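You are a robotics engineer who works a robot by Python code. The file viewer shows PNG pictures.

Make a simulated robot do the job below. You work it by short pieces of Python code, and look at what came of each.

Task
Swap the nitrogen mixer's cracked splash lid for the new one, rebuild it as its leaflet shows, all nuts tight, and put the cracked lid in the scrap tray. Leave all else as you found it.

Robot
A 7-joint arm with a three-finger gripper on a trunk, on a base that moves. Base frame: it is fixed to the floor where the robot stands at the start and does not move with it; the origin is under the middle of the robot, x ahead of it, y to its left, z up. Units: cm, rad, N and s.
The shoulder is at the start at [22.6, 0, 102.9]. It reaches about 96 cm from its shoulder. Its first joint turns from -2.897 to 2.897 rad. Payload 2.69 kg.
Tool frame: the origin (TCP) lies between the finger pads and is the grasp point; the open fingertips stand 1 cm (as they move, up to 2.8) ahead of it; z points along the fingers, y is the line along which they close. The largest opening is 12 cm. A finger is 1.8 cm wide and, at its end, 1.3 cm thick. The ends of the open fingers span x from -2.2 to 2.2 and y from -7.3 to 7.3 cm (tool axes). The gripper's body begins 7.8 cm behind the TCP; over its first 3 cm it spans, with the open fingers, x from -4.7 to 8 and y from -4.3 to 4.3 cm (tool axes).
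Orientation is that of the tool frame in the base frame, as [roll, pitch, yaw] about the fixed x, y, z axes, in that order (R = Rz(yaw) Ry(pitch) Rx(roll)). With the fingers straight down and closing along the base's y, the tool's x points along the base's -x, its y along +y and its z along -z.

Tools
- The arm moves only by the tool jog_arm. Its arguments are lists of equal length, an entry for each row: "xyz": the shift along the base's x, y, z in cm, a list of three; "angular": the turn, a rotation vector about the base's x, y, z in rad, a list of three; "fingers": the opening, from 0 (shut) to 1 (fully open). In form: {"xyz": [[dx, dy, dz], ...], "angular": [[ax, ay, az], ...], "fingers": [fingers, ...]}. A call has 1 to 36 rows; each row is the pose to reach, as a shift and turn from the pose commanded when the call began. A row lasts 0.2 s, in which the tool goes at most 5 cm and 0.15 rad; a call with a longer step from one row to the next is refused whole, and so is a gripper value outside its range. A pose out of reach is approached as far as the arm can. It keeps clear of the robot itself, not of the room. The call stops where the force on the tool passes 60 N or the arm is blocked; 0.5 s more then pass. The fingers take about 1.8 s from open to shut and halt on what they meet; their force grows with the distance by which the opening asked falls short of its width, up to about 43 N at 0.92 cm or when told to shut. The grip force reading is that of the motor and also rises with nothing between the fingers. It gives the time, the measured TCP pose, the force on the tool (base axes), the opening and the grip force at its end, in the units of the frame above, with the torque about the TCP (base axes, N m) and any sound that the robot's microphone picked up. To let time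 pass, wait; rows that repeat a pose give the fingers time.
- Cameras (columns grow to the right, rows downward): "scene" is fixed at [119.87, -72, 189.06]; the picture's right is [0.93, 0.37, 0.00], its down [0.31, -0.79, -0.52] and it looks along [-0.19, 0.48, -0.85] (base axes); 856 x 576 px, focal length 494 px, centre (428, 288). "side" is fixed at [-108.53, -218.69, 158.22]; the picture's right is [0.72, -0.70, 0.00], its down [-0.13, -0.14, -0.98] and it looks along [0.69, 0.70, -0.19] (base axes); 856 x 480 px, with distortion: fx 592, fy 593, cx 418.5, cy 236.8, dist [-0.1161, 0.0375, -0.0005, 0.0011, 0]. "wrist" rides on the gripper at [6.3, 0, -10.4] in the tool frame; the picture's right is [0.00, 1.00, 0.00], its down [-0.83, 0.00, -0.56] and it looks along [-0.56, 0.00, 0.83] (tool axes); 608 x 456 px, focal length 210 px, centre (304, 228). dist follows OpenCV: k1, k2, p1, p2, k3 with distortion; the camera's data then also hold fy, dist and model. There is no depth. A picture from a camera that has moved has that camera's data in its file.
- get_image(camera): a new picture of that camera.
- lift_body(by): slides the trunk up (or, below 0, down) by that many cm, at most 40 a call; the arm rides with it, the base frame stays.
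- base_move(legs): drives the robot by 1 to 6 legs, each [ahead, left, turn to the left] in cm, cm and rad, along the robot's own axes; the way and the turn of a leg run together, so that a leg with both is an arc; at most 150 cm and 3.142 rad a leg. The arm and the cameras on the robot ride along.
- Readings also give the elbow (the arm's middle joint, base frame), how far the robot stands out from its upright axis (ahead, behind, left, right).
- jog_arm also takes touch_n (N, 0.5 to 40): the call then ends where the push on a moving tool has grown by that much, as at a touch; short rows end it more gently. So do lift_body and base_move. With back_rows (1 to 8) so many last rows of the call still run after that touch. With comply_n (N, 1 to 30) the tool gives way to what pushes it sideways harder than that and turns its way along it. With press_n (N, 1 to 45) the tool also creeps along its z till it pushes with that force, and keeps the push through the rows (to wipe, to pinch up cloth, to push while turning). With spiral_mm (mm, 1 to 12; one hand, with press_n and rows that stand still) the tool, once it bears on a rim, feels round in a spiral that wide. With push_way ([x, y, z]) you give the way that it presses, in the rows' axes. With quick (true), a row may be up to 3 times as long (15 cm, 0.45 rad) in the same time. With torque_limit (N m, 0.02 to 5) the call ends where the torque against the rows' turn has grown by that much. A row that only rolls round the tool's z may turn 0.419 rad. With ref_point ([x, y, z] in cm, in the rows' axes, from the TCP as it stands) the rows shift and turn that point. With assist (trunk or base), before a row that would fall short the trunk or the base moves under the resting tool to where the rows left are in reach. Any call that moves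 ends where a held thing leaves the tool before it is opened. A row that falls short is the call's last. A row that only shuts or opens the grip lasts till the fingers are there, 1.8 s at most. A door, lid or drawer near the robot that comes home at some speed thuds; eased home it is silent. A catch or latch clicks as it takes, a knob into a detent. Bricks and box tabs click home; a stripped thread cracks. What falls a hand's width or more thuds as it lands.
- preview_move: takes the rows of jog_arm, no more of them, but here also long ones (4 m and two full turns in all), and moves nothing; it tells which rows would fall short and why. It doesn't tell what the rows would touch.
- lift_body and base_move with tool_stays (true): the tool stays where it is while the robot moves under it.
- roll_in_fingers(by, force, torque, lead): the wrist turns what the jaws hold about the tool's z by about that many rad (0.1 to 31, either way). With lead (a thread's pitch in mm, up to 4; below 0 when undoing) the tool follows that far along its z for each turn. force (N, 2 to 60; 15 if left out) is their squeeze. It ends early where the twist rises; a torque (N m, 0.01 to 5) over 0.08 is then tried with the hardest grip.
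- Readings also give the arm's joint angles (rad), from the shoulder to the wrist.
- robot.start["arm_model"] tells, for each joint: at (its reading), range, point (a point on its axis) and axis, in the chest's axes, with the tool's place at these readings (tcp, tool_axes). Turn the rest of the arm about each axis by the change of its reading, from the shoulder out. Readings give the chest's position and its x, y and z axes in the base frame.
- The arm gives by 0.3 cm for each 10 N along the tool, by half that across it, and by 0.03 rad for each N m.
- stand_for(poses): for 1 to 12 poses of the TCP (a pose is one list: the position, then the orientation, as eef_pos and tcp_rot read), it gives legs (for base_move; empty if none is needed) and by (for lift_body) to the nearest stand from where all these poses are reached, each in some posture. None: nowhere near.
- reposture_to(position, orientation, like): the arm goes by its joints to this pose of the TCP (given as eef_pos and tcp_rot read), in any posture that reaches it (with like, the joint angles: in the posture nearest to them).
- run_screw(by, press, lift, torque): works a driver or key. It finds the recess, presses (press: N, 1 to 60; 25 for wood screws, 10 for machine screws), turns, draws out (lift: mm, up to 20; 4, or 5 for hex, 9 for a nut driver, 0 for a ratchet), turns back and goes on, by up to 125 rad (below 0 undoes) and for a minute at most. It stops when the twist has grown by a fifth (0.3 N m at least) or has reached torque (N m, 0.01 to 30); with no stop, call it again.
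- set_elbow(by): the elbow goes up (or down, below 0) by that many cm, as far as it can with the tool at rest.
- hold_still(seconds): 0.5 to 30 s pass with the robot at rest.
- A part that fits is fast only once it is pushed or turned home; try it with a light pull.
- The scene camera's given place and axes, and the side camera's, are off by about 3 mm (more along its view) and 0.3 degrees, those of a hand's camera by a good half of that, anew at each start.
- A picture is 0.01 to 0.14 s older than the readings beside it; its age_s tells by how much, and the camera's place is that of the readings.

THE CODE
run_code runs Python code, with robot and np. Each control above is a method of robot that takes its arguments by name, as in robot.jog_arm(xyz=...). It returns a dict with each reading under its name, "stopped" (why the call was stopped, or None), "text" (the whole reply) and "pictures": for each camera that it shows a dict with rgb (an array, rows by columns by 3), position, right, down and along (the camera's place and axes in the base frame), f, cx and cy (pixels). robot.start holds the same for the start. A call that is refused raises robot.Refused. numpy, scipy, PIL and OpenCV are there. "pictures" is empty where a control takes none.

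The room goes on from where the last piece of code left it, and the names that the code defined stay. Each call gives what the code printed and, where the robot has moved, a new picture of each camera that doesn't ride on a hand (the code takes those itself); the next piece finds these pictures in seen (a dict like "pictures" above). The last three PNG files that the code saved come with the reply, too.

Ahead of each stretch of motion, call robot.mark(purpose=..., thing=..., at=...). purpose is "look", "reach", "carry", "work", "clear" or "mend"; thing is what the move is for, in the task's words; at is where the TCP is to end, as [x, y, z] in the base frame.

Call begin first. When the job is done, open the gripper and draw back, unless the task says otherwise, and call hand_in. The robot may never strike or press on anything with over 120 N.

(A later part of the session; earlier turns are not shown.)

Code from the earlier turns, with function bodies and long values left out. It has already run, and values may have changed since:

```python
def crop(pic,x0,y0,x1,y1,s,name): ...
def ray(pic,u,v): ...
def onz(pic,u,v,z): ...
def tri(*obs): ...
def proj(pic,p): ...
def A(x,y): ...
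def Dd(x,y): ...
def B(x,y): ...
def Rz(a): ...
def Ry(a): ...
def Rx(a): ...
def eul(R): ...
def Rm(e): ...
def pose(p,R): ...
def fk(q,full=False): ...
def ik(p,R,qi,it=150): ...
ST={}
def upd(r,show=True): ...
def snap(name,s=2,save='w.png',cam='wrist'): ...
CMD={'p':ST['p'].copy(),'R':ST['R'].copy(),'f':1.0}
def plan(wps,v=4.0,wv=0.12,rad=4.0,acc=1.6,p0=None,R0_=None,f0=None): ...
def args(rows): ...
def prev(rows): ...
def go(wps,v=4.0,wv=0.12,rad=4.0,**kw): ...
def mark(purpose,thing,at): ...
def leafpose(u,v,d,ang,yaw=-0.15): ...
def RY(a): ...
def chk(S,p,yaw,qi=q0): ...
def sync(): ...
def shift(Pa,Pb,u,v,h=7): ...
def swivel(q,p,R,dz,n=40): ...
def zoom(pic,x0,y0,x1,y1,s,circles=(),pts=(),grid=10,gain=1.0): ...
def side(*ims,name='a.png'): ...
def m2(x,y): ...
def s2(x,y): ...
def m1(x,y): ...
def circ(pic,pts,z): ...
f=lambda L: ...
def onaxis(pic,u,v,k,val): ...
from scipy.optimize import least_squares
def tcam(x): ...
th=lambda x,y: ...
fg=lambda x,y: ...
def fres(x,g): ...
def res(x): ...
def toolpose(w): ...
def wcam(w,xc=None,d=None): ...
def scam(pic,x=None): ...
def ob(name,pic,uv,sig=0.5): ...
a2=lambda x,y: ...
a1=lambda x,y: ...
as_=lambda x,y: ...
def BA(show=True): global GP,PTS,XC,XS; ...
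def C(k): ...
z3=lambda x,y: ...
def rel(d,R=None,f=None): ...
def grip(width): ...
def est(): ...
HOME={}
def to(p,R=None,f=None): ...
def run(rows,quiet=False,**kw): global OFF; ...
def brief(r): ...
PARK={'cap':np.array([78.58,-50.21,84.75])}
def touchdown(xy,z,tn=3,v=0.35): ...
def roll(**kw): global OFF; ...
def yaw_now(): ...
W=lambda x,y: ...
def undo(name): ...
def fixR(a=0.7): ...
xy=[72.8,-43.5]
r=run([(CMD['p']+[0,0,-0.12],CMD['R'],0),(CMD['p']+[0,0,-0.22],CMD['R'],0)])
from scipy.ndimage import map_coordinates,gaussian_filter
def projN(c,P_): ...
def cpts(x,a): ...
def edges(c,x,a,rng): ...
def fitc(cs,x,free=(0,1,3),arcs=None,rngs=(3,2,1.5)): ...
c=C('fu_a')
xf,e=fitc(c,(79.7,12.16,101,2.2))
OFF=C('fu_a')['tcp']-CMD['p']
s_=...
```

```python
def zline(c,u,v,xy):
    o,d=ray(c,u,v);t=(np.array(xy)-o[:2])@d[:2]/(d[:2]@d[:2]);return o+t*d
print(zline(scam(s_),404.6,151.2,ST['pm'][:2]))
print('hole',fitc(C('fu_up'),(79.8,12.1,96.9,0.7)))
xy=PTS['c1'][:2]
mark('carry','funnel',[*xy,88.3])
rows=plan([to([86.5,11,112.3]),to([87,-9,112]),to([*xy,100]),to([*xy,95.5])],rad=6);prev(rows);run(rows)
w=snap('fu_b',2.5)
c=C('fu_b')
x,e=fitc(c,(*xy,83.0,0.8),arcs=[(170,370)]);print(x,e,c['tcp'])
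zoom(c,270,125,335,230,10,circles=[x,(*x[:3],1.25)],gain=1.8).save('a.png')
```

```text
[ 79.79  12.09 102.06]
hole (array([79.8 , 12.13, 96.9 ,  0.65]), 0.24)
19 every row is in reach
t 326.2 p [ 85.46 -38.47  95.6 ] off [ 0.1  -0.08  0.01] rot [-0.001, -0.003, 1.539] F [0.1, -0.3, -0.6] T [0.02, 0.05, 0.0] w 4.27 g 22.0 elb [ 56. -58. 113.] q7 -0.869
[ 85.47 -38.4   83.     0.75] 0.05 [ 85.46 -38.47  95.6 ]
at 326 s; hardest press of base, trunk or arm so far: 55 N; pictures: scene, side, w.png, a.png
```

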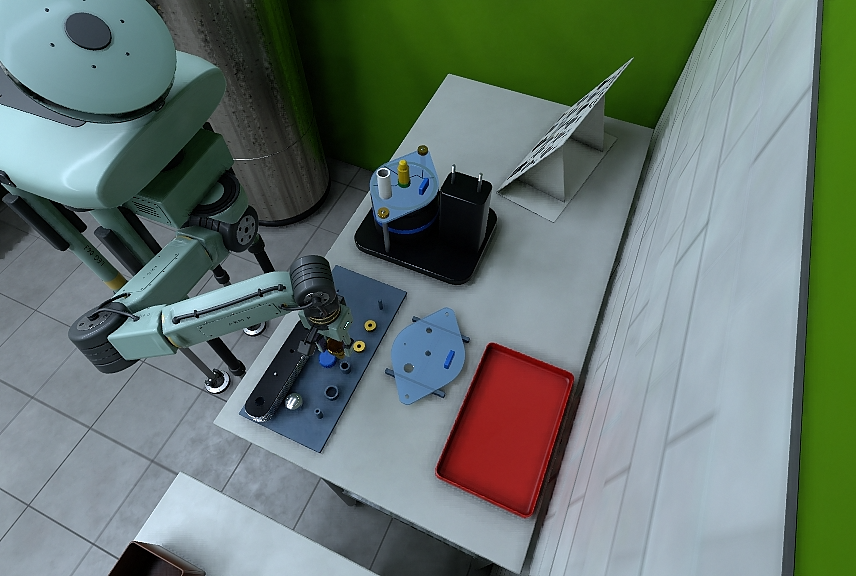

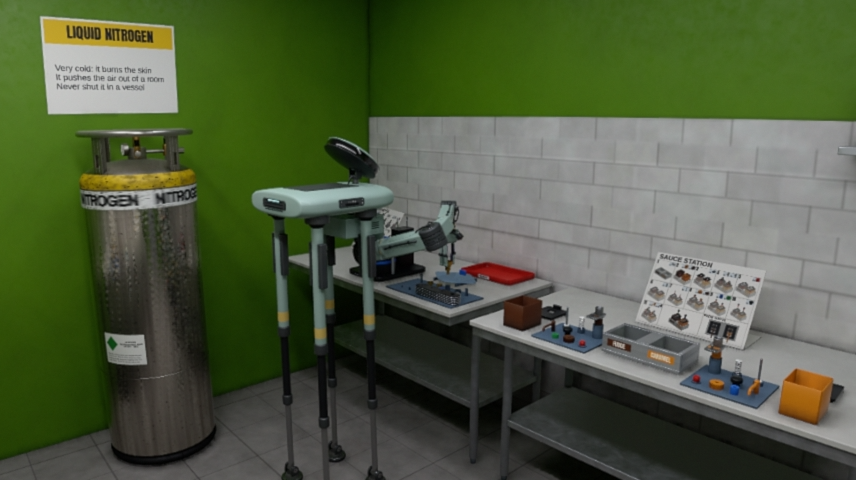

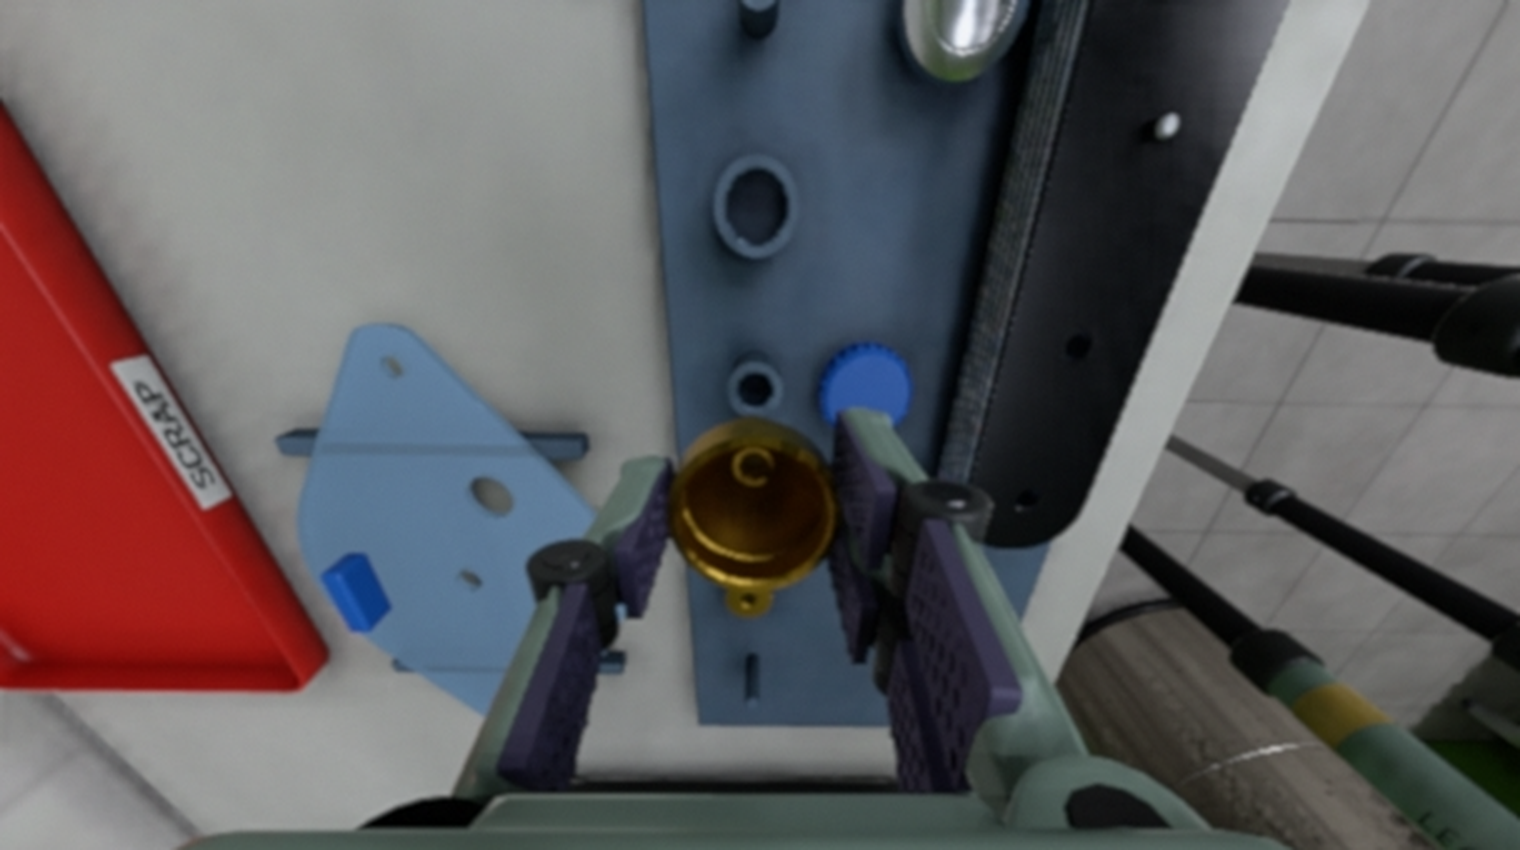

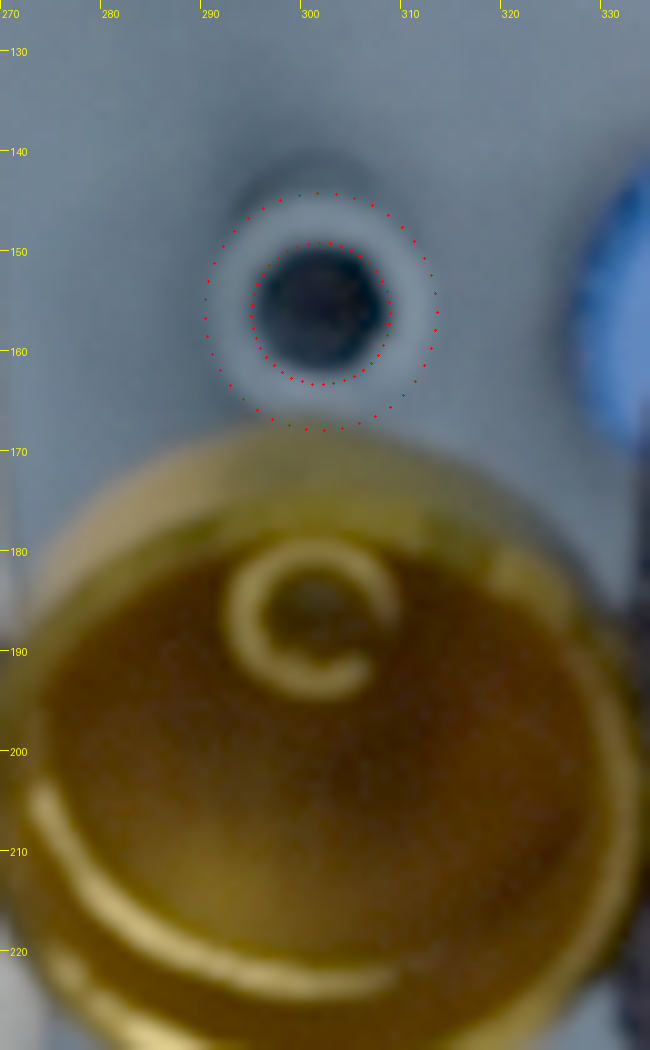

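```python
xs,e=fitc(c,(*xy,83.0,0.72));print(xs,e)
t=c['tcp']
xr,e=fitc(c,(t[0],t[1],t[2]-1.35,2.25),(0,1,2),arcs=[(20,160)]);print(xr-[*t,0],e)
xr,e=fitc(c,(t[0],t[1],t[2]-1.35,2.25),(0,1),arcs=[(20,160)]);print(xr-[*t,0],e)
print(zline(c,301.6,186.8,t[:2])-t)
d=np.array([xs[0]-t[0]+0.05,xs[1]-t[1],0]);print(d)
go([rel(d+[0,0,-2.5]),rel(d+[0,0,-4.4])],v=2.5,rad=1)
r=go([rel([0,0,-3.6])],v=0.45,touch_n=4)
w=snap('fu_p',2.5)
```

```text
[ 85.47 -38.45  83.     0.71] 0.13
[ 0.02 -0.47 -0.96  2.25] 0.31
[-0.02 -0.21 -1.35  2.25] 0.27
[-0.02  0.   -4.22]
[0.06 0.02 0.  ]
t 327.3 p [ 85.55 -38.54  91.1 ] off [ 0.1  -0.11 -0.02] rot [-0.0, -0.002, 1.539] F [0.2, 0.7, -0.7] T [0.01, 0.0, 0.0] w 4.27 g 21.7 elb [ 56. -59. 111.] q7 -0.852
t 329.8 p [ 85.49 -38.61  88.36] off [ 0.1  -0.11 -0.02] rot [-0.0, -0.002, 1.539] F [-0.4, 0.0, 0.9] T [0.04, -0.01, -0.01] w 4.27 g 21.8 elb [ 56. -59. 109.] q7 -0.845
    stopped in row 10: the force on the tool changed by as much as was asked; the commanded pose now lies on the row's line, as far along as the tool got
at 330 s; hardest press of base, trunk or arm so far: 55 N; pictures: scene, side, w.png
```

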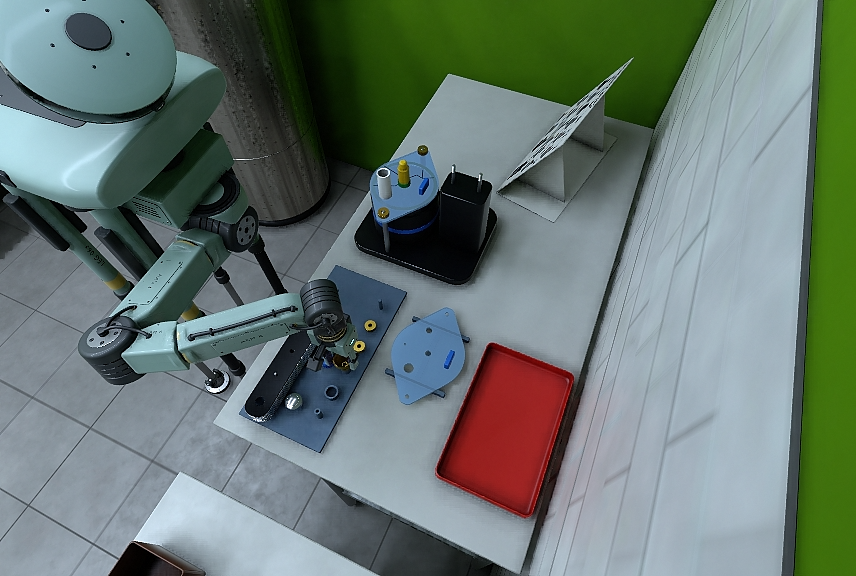

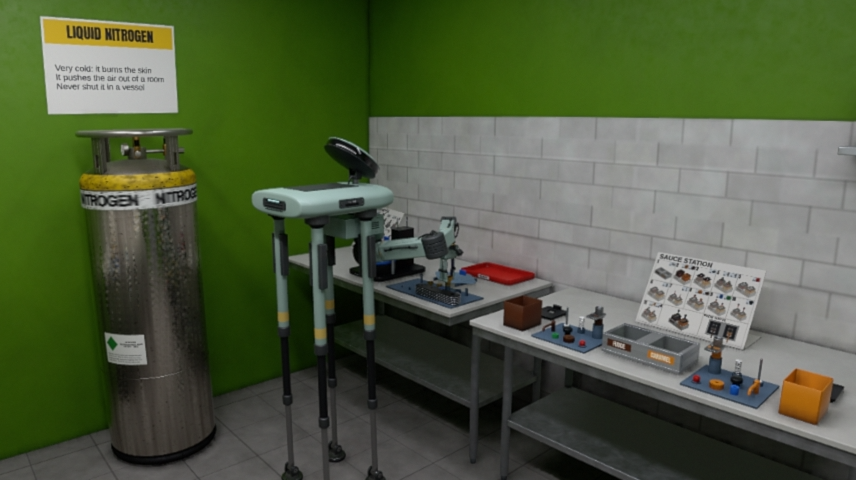

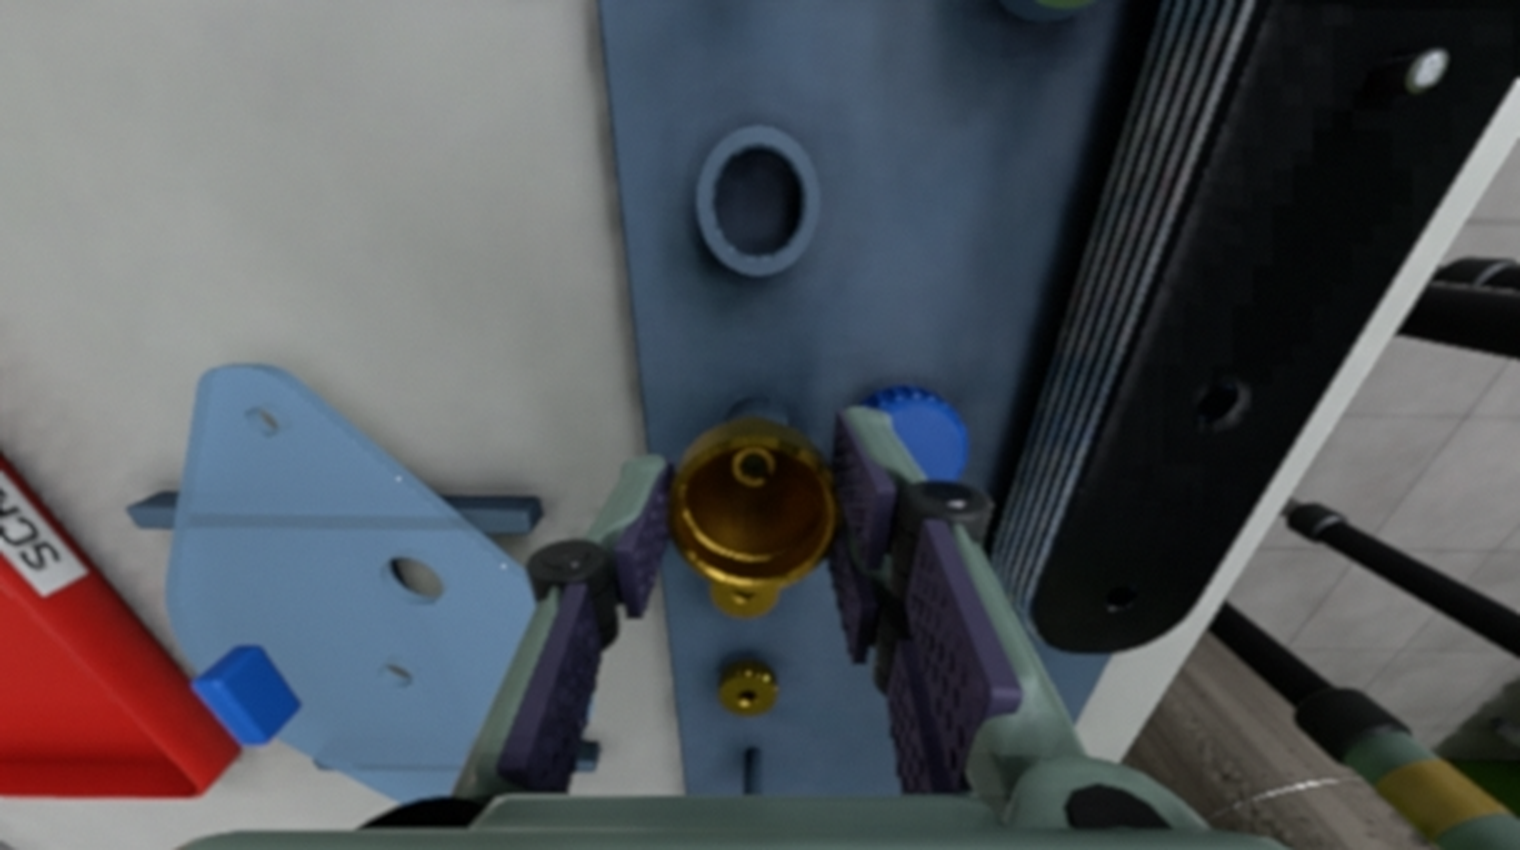

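```python
PARK['funnel']=CMD['p']+OFF
mark('clear','funnel',[*xy,93])
grip(5.4)
mark('reach','vent tube',[79.08,1.3,103.5])
rows=plan([rel([0,0,7]),to([80,-11,108.7],None,4.6/12),to([79.08,1.3,108.7])],rad=7)
prev(rows);run(rows)
w=snap('tu_a',2.5)
c=C('tu_a');xt,e=fitc(c,(79.08,1.3,104.25,1.63),arcs=[(-20,200)]);print(xt,e,c['tcp'])
xi,e=fitc(c,(79.08,1.3,104.25,1.22));print(xi,e)
zoom(c,260,135,345,220,10,circles=[xt,xi],gain=1).save('a.png')
```

```text
t 330.4 p [ 85.48 -38.61  88.35] off [ 0.08 -0.15 -0.02] rot [-0.0, -0.002, 1.539] F [-0.1, -0.3, 0.5] T [-0.01, 0.01, 0.0] w 5.4 g 0.0 elb [ 56. -59. 109.] q7 -0.845
    mean force: [-0.04, -0.14, 0.12]
15 every row is in reach
t 333.8 p [ 79.1    1.52 108.6 ] off [ 0.09  0.   -0.09] rot [0.001, -0.0, 1.539] F [0.6, -0.6, -0.4] T [-0.02, -0.04, 0.0] w 4.59 g 0.1 elb [ 81. -33. 121.] q7 0.164
[ 79.15   1.13 104.25   1.63] 0.03 [ 79.1    1.52 108.6 ]
[ 78.92   1.5  104.25   1.24] 0.23
at 334 s; hardest press of base, trunk or arm so far: 55 N; pictures: scene, side, w.png, a.png
```

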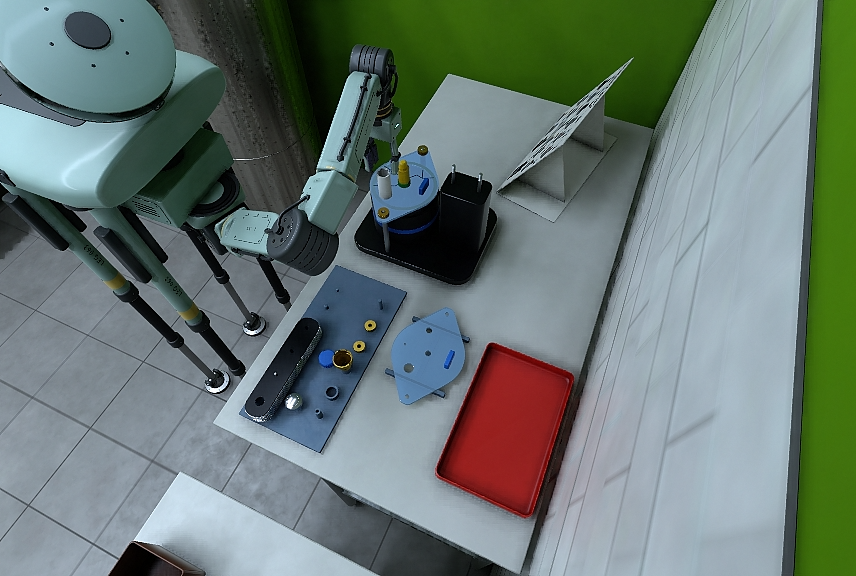

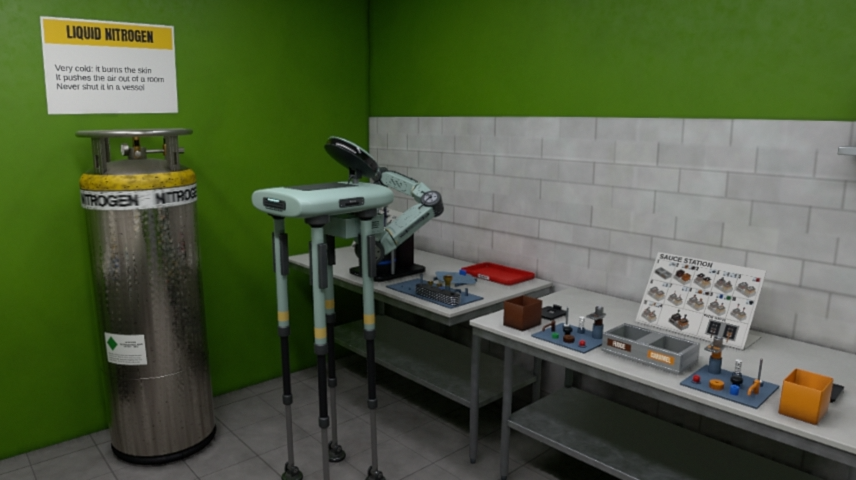

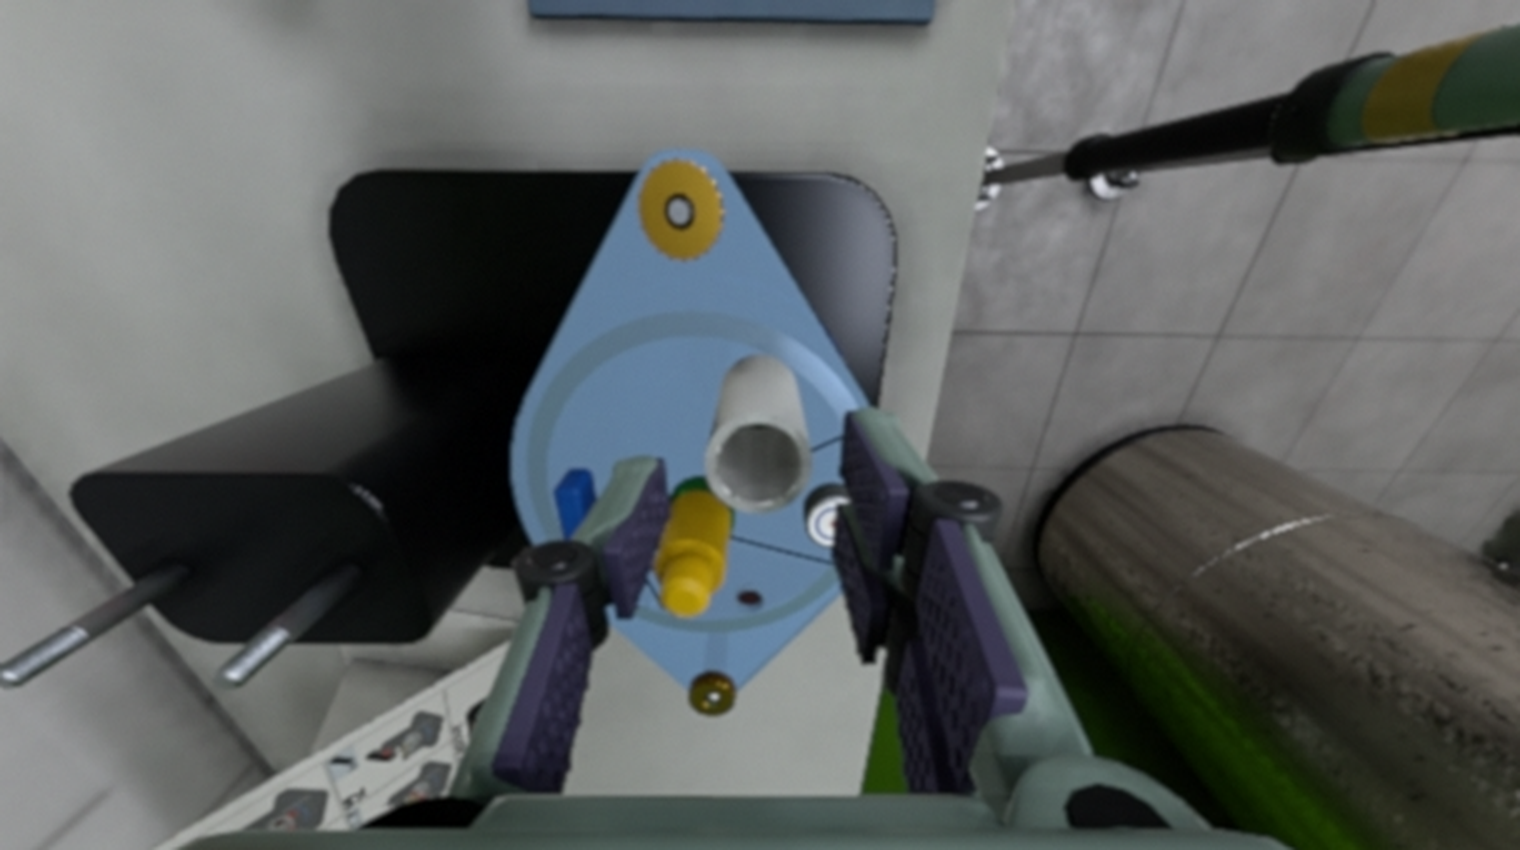

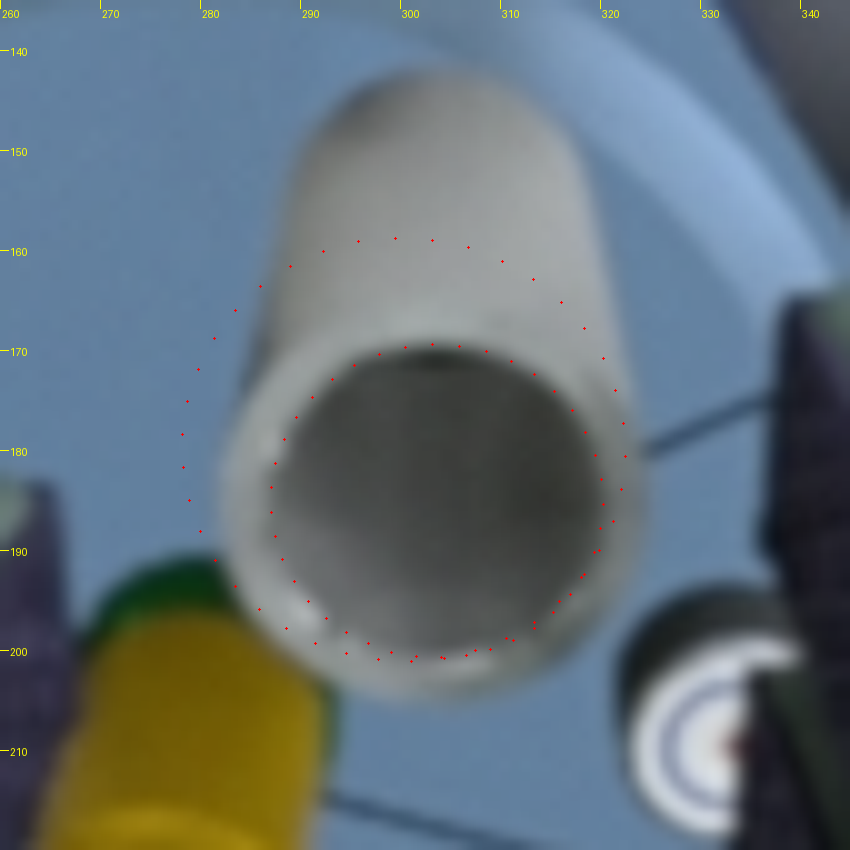

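```python
go([rel([-0.16,-0.07,-5.1],None,4.3/12)],v=2.5)
grip(2.35)
w=snap('tu_g',2.5);HOME['tube']=(ST['pm'].copy(),ST['Rm'].copy())
if 2.7<ST['w']<3.4:
    mark('work','vent tube',ST['pm']+[0,0,6])
    go([rel([0,0,6])],v=1,touch_n=30)
    w=snap('tu_up',2.5,'a.png')
    s_=robot.get_image(camera='scene')['pictures']['scene'];zoom(s_,350,120,445,220,10,gain=1.5).save('b.png')
```

```text
t 335.1 p [ 78.89   1.3  103.67] off [ 0.08 -0.02 -0.04] rot [-0.0, -0.002, 1.539] F [0.4, 0.2, 0.0] T [-0.01, -0.03, 0.01] w 4.33 g 0.0 elb [ 82. -34. 119.] q7 0.195
t 336.3 p [ 78.89   1.3  103.68] off [ 0.07 -0.04 -0.  ] rot [0.001, -0.004, 1.539] F [0.0, -0.3, -1.3] T [0.0, -0.05, -0.02] w 3.1 g 24.8 elb [ 82. -34. 119.] q7 0.195
    mean force: [-0.01, 0.03, 0.17]
t 339.3 p [ 78.99   1.25 109.56] off [ 0.1  -0.07 -0.02] rot [0.001, -0.004, 1.539] F [-0.6, -0.1, 0.0] T [0.0, 0.02, 0.02] w 3.1 g 25.2 elb [ 81. -33. 121.] q7 0.162
at 339 s; hardest press of base, trunk or arm so far: 55 N; pictures: scene, side, w.png, a.png, b.png
```

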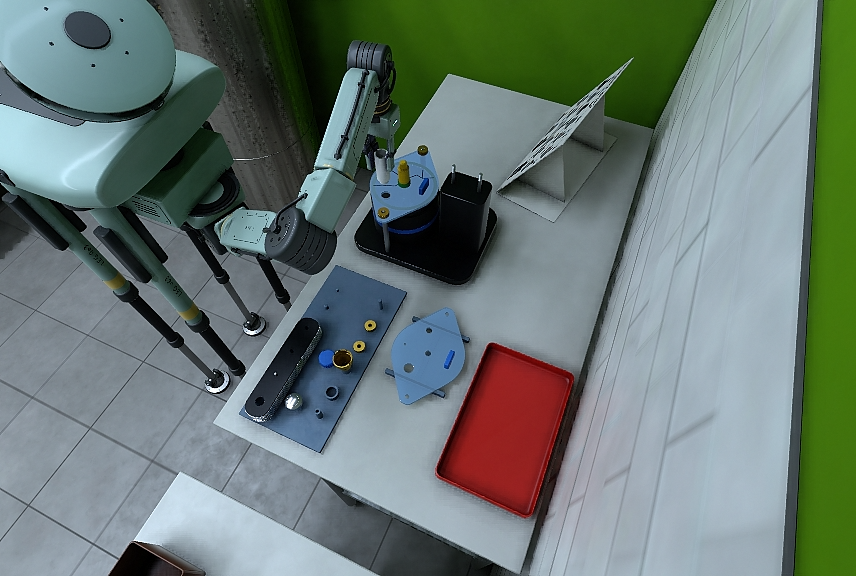

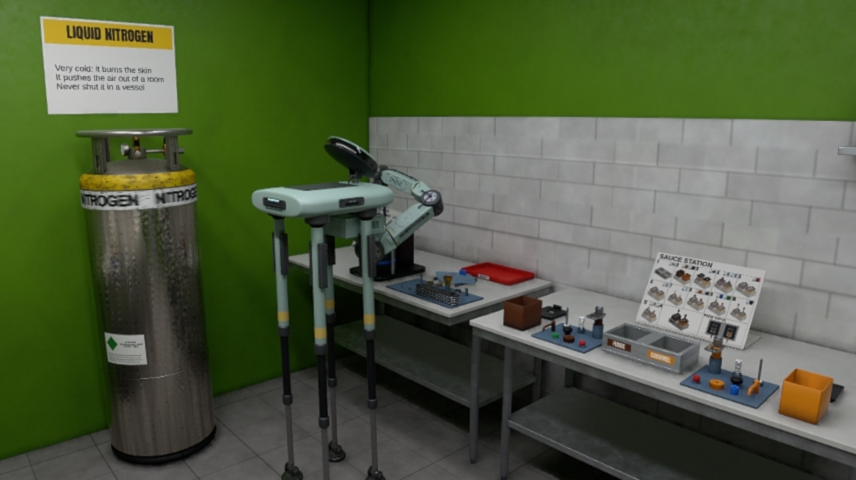

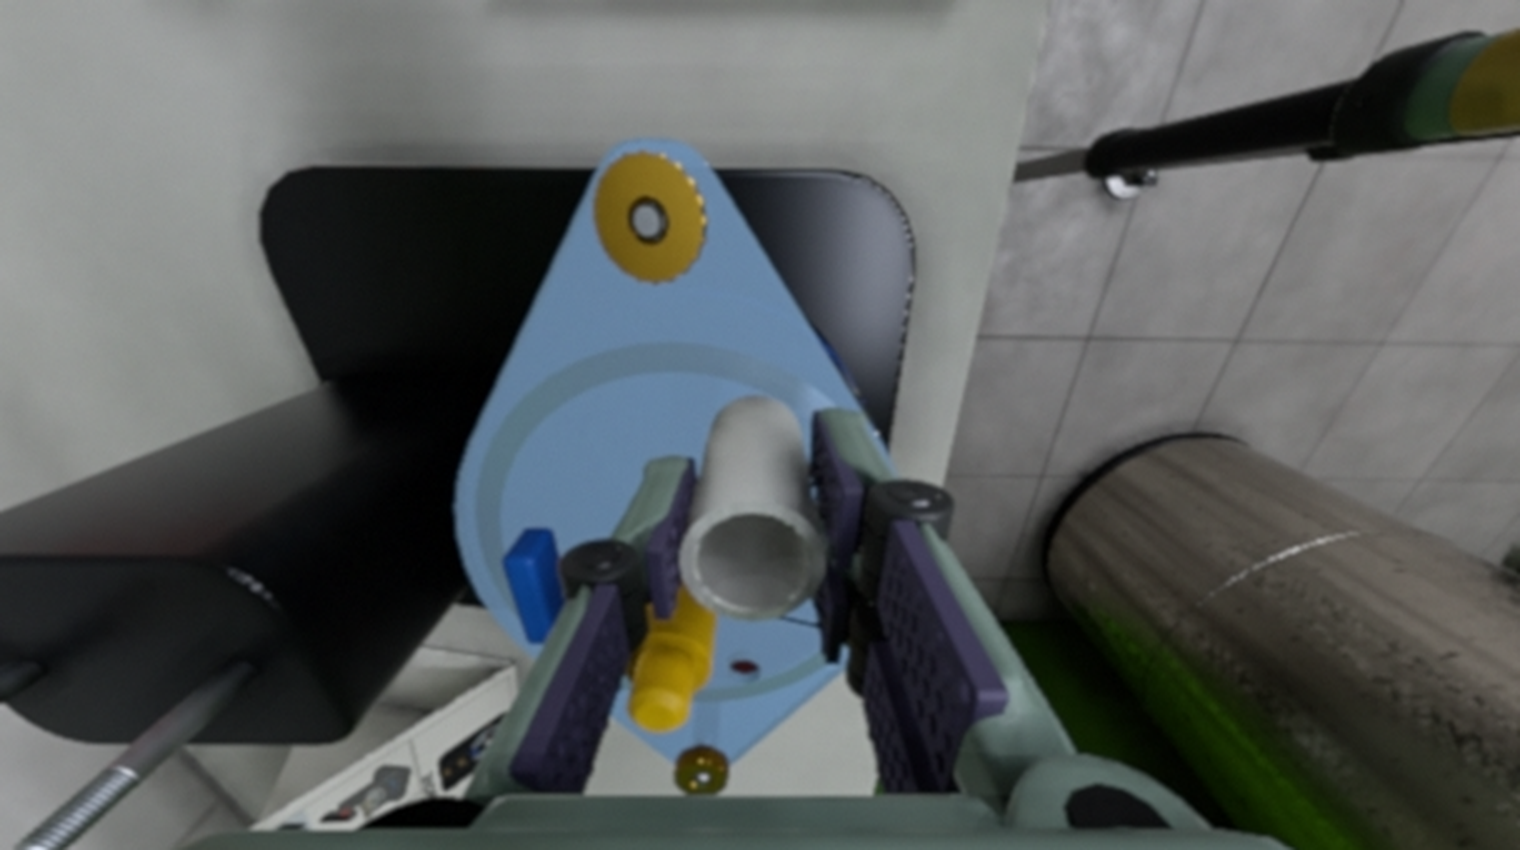

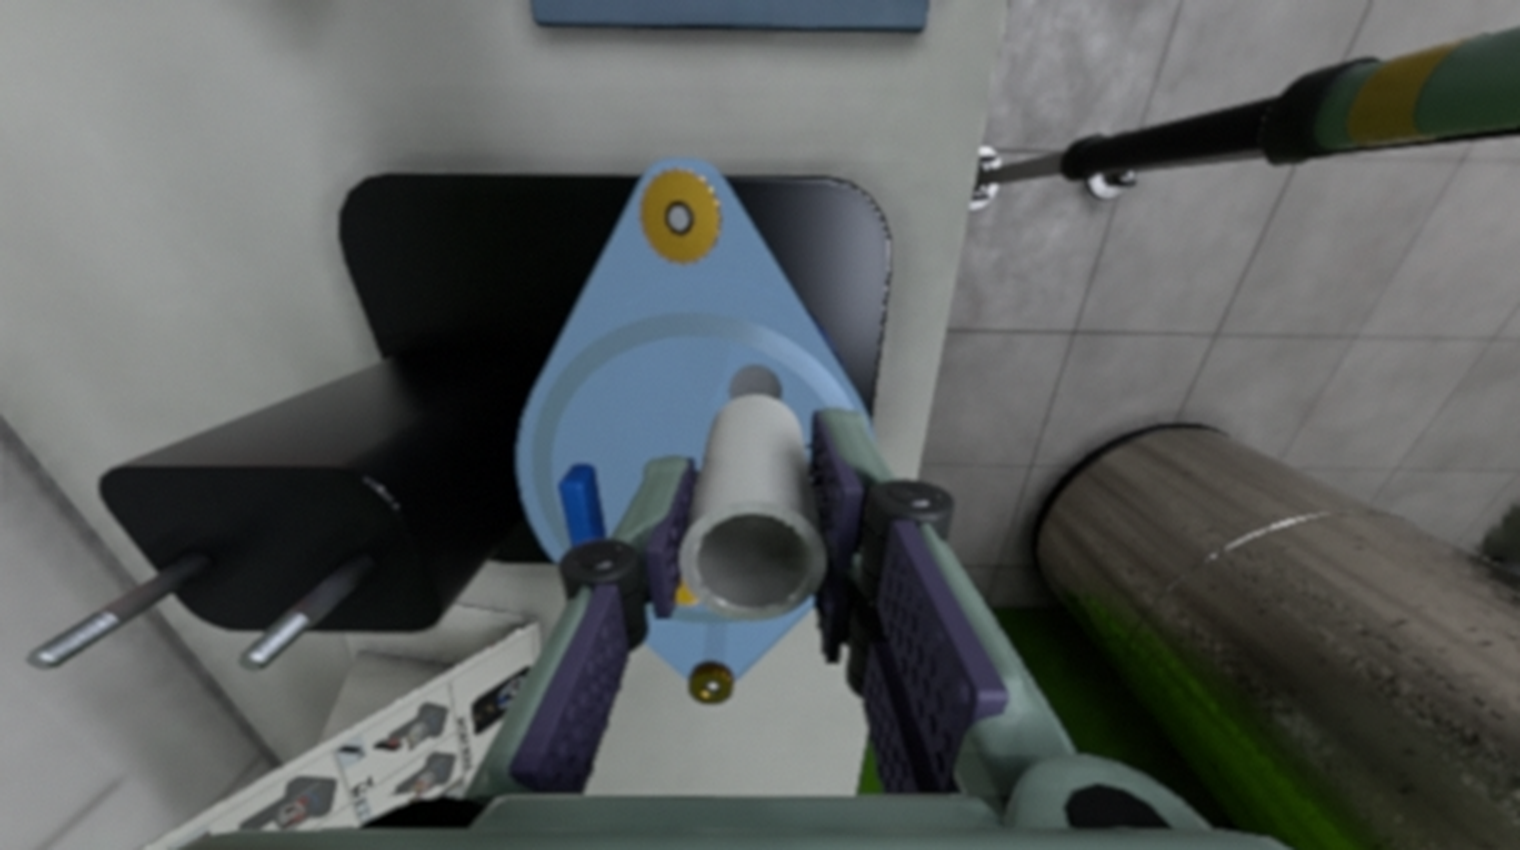

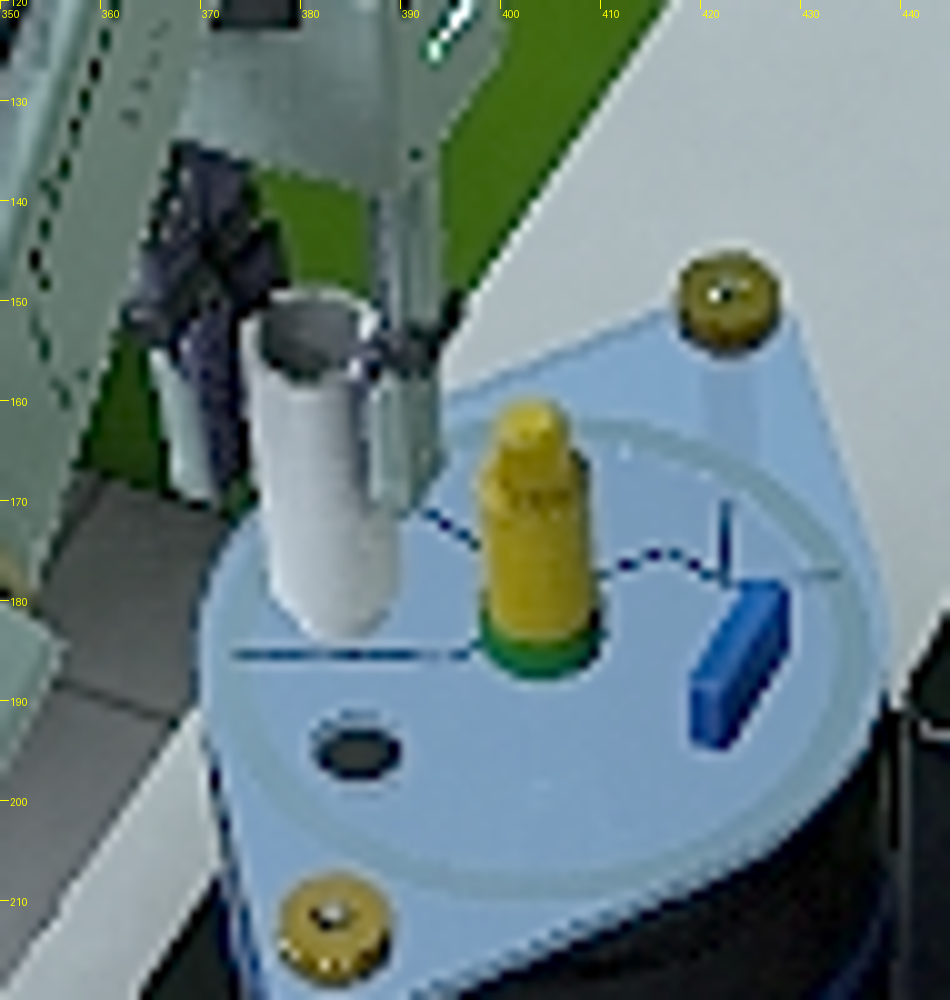

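```python
c=C('tu_up');print('hole',fitc(c,(79.0,1.35,96.9,1.1),arcs=[(160,380)]),c['tcp'])
xy=PTS['c2'][:2]
mark('carry','vent tube',[*xy,88.9])
rows=plan([to([80,-12,109.5]),to([*xy,102]),to([*xy,98.5])],rad=5);prev(rows);run(rows)
w=snap('tu_b',2.5)
c=C('tu_b');t=c['tcp']
xs,e=fitc(c,(*xy,82.15,1.15),arcs=[(150,390)]);print(xs,e,t)
xi,e=fitc(c,(t[0],t[1],t[2]+0.65,1.24),(0,1));print(xi[:3]-t,e)
xb,e=fitc(c,(t[0],t[1],t[2]-6.75,1.62),(0,1),arcs=[(200,340)]);print(xb[:3]-t,e)
zoom(c,265,125,340,255,8,circles=[xs,xi,xb],gain=1.5).save('a.png')
```

```text
hole (array([78.99,  1.41, 96.9 ,  1.14]), 0.01) [ 78.99   1.25 109.56]
16 every row is in reach
t 343.0 p [ 85.29 -45.31  98.37] off [ 0.08 -0.24 -0.11] rot [-0.0, -0.002, 1.539] F [0.4, -0.4, -1.2] T [0.01, 0.05, -0.03] w 3.1 g 24.9 elb [ 52. -58. 114.] q7 -1.07
[ 85.26 -45.05  82.15   1.16] 0.01 [ 85.29 -45.31  98.37]
[-0.03  0.24  0.65] 0.23
[-0.04  0.19 -6.75] 0.01
at 343 s; hardest press of base, trunk or arm so far: 55 N; pictures: scene, side, w.png, a.png
```

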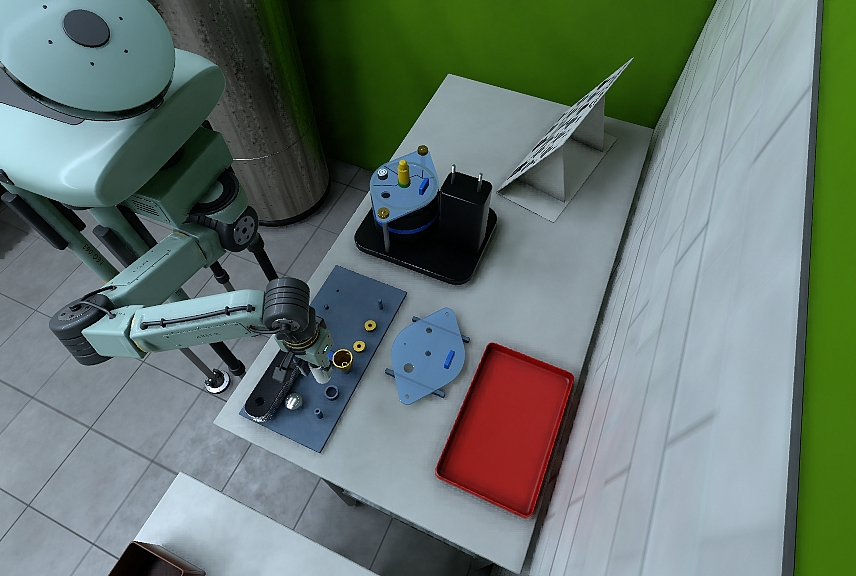

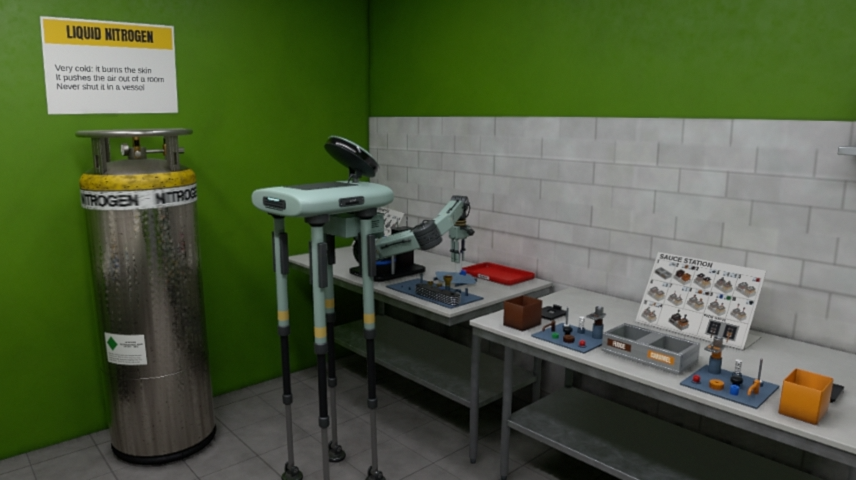

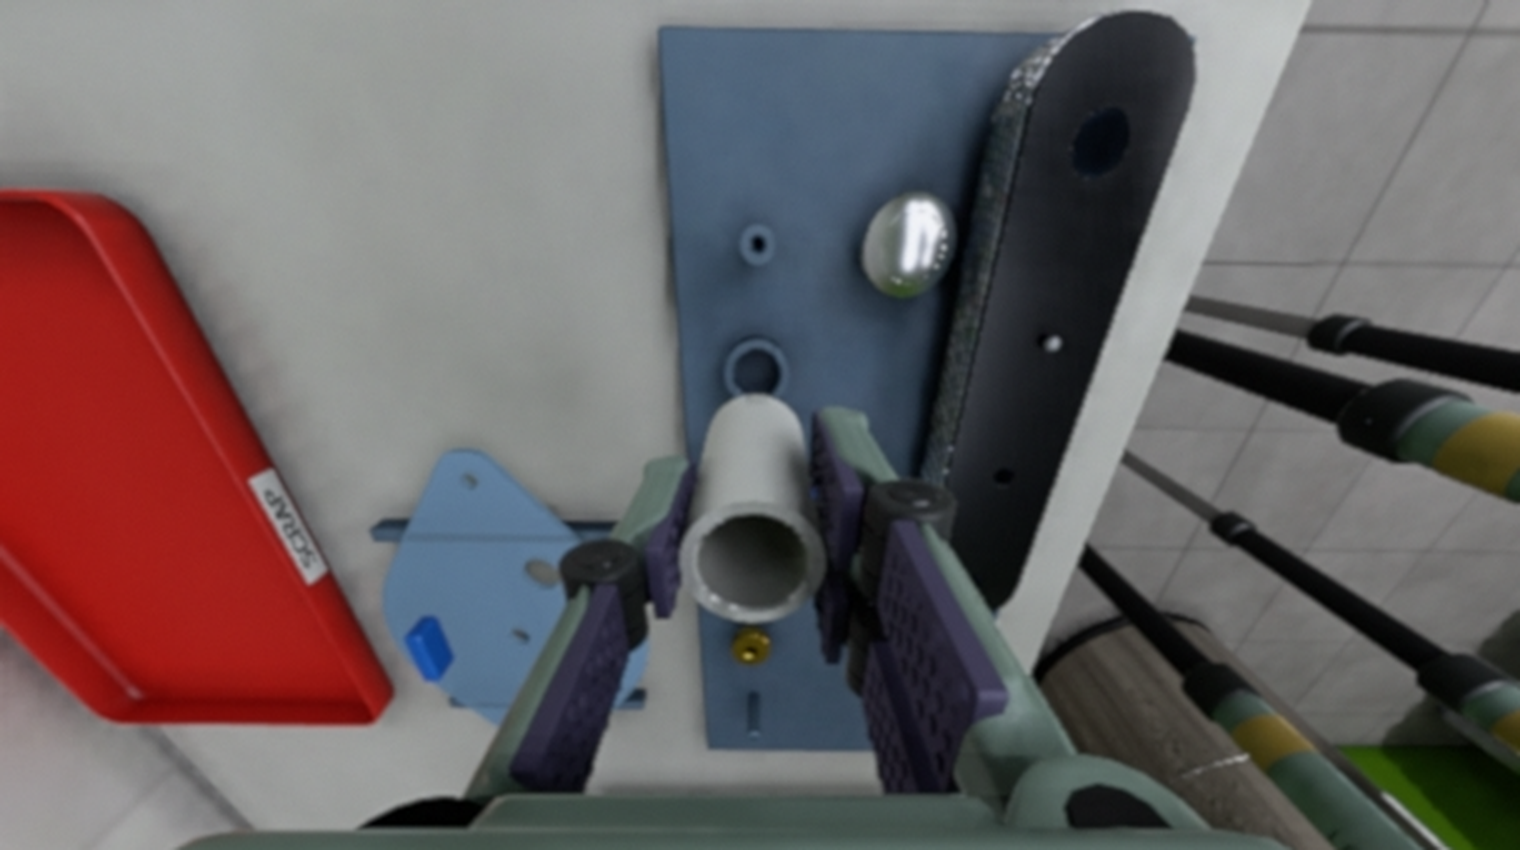

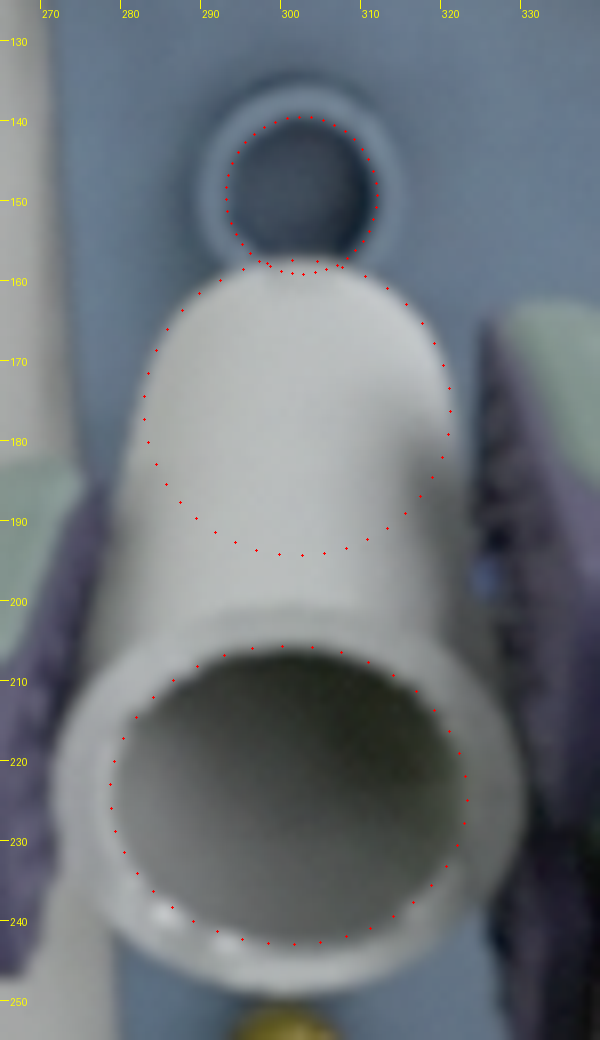

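```python
d=np.array([0,0.09,0])
go([rel(d+[0,0,-3]),rel(d+[0,0,-7.2])],v=3,rad=1)
r=go([rel([0,0,-3.0])],v=0.45,touch_n=4)
w=snap('tu_p',2.5)
```

```text
t 344.5 p [ 85.29 -45.02  91.23] off [ 0.08 -0.19 -0.1 ] rot [-0.0, -0.002, 1.539] F [0.5, -0.6, -0.9] T [0.0, -0.02, 0.03] w 3.1 g 25.2 elb [ 53. -59. 110.] q7 -1.042
t 346.6 p [ 85.26 -45.05  88.94] off [ 0.08 -0.19 -0.1 ] rot [0.001, -0.004, 1.539] F [0.1, 0.3, 0.6] T [0.01, 0.0, 0.02] w 3.1 g 24.6 elb [ 52. -59. 109.] q7 -1.035
    stopped in row 8: the force on the tool changed by as much as was asked; the commanded pose now lies on the row's line, as far along as the tool got
at 347 s; hardest press of base, trunk or arm so far: 55 N; pictures: scene, side, w.png
```

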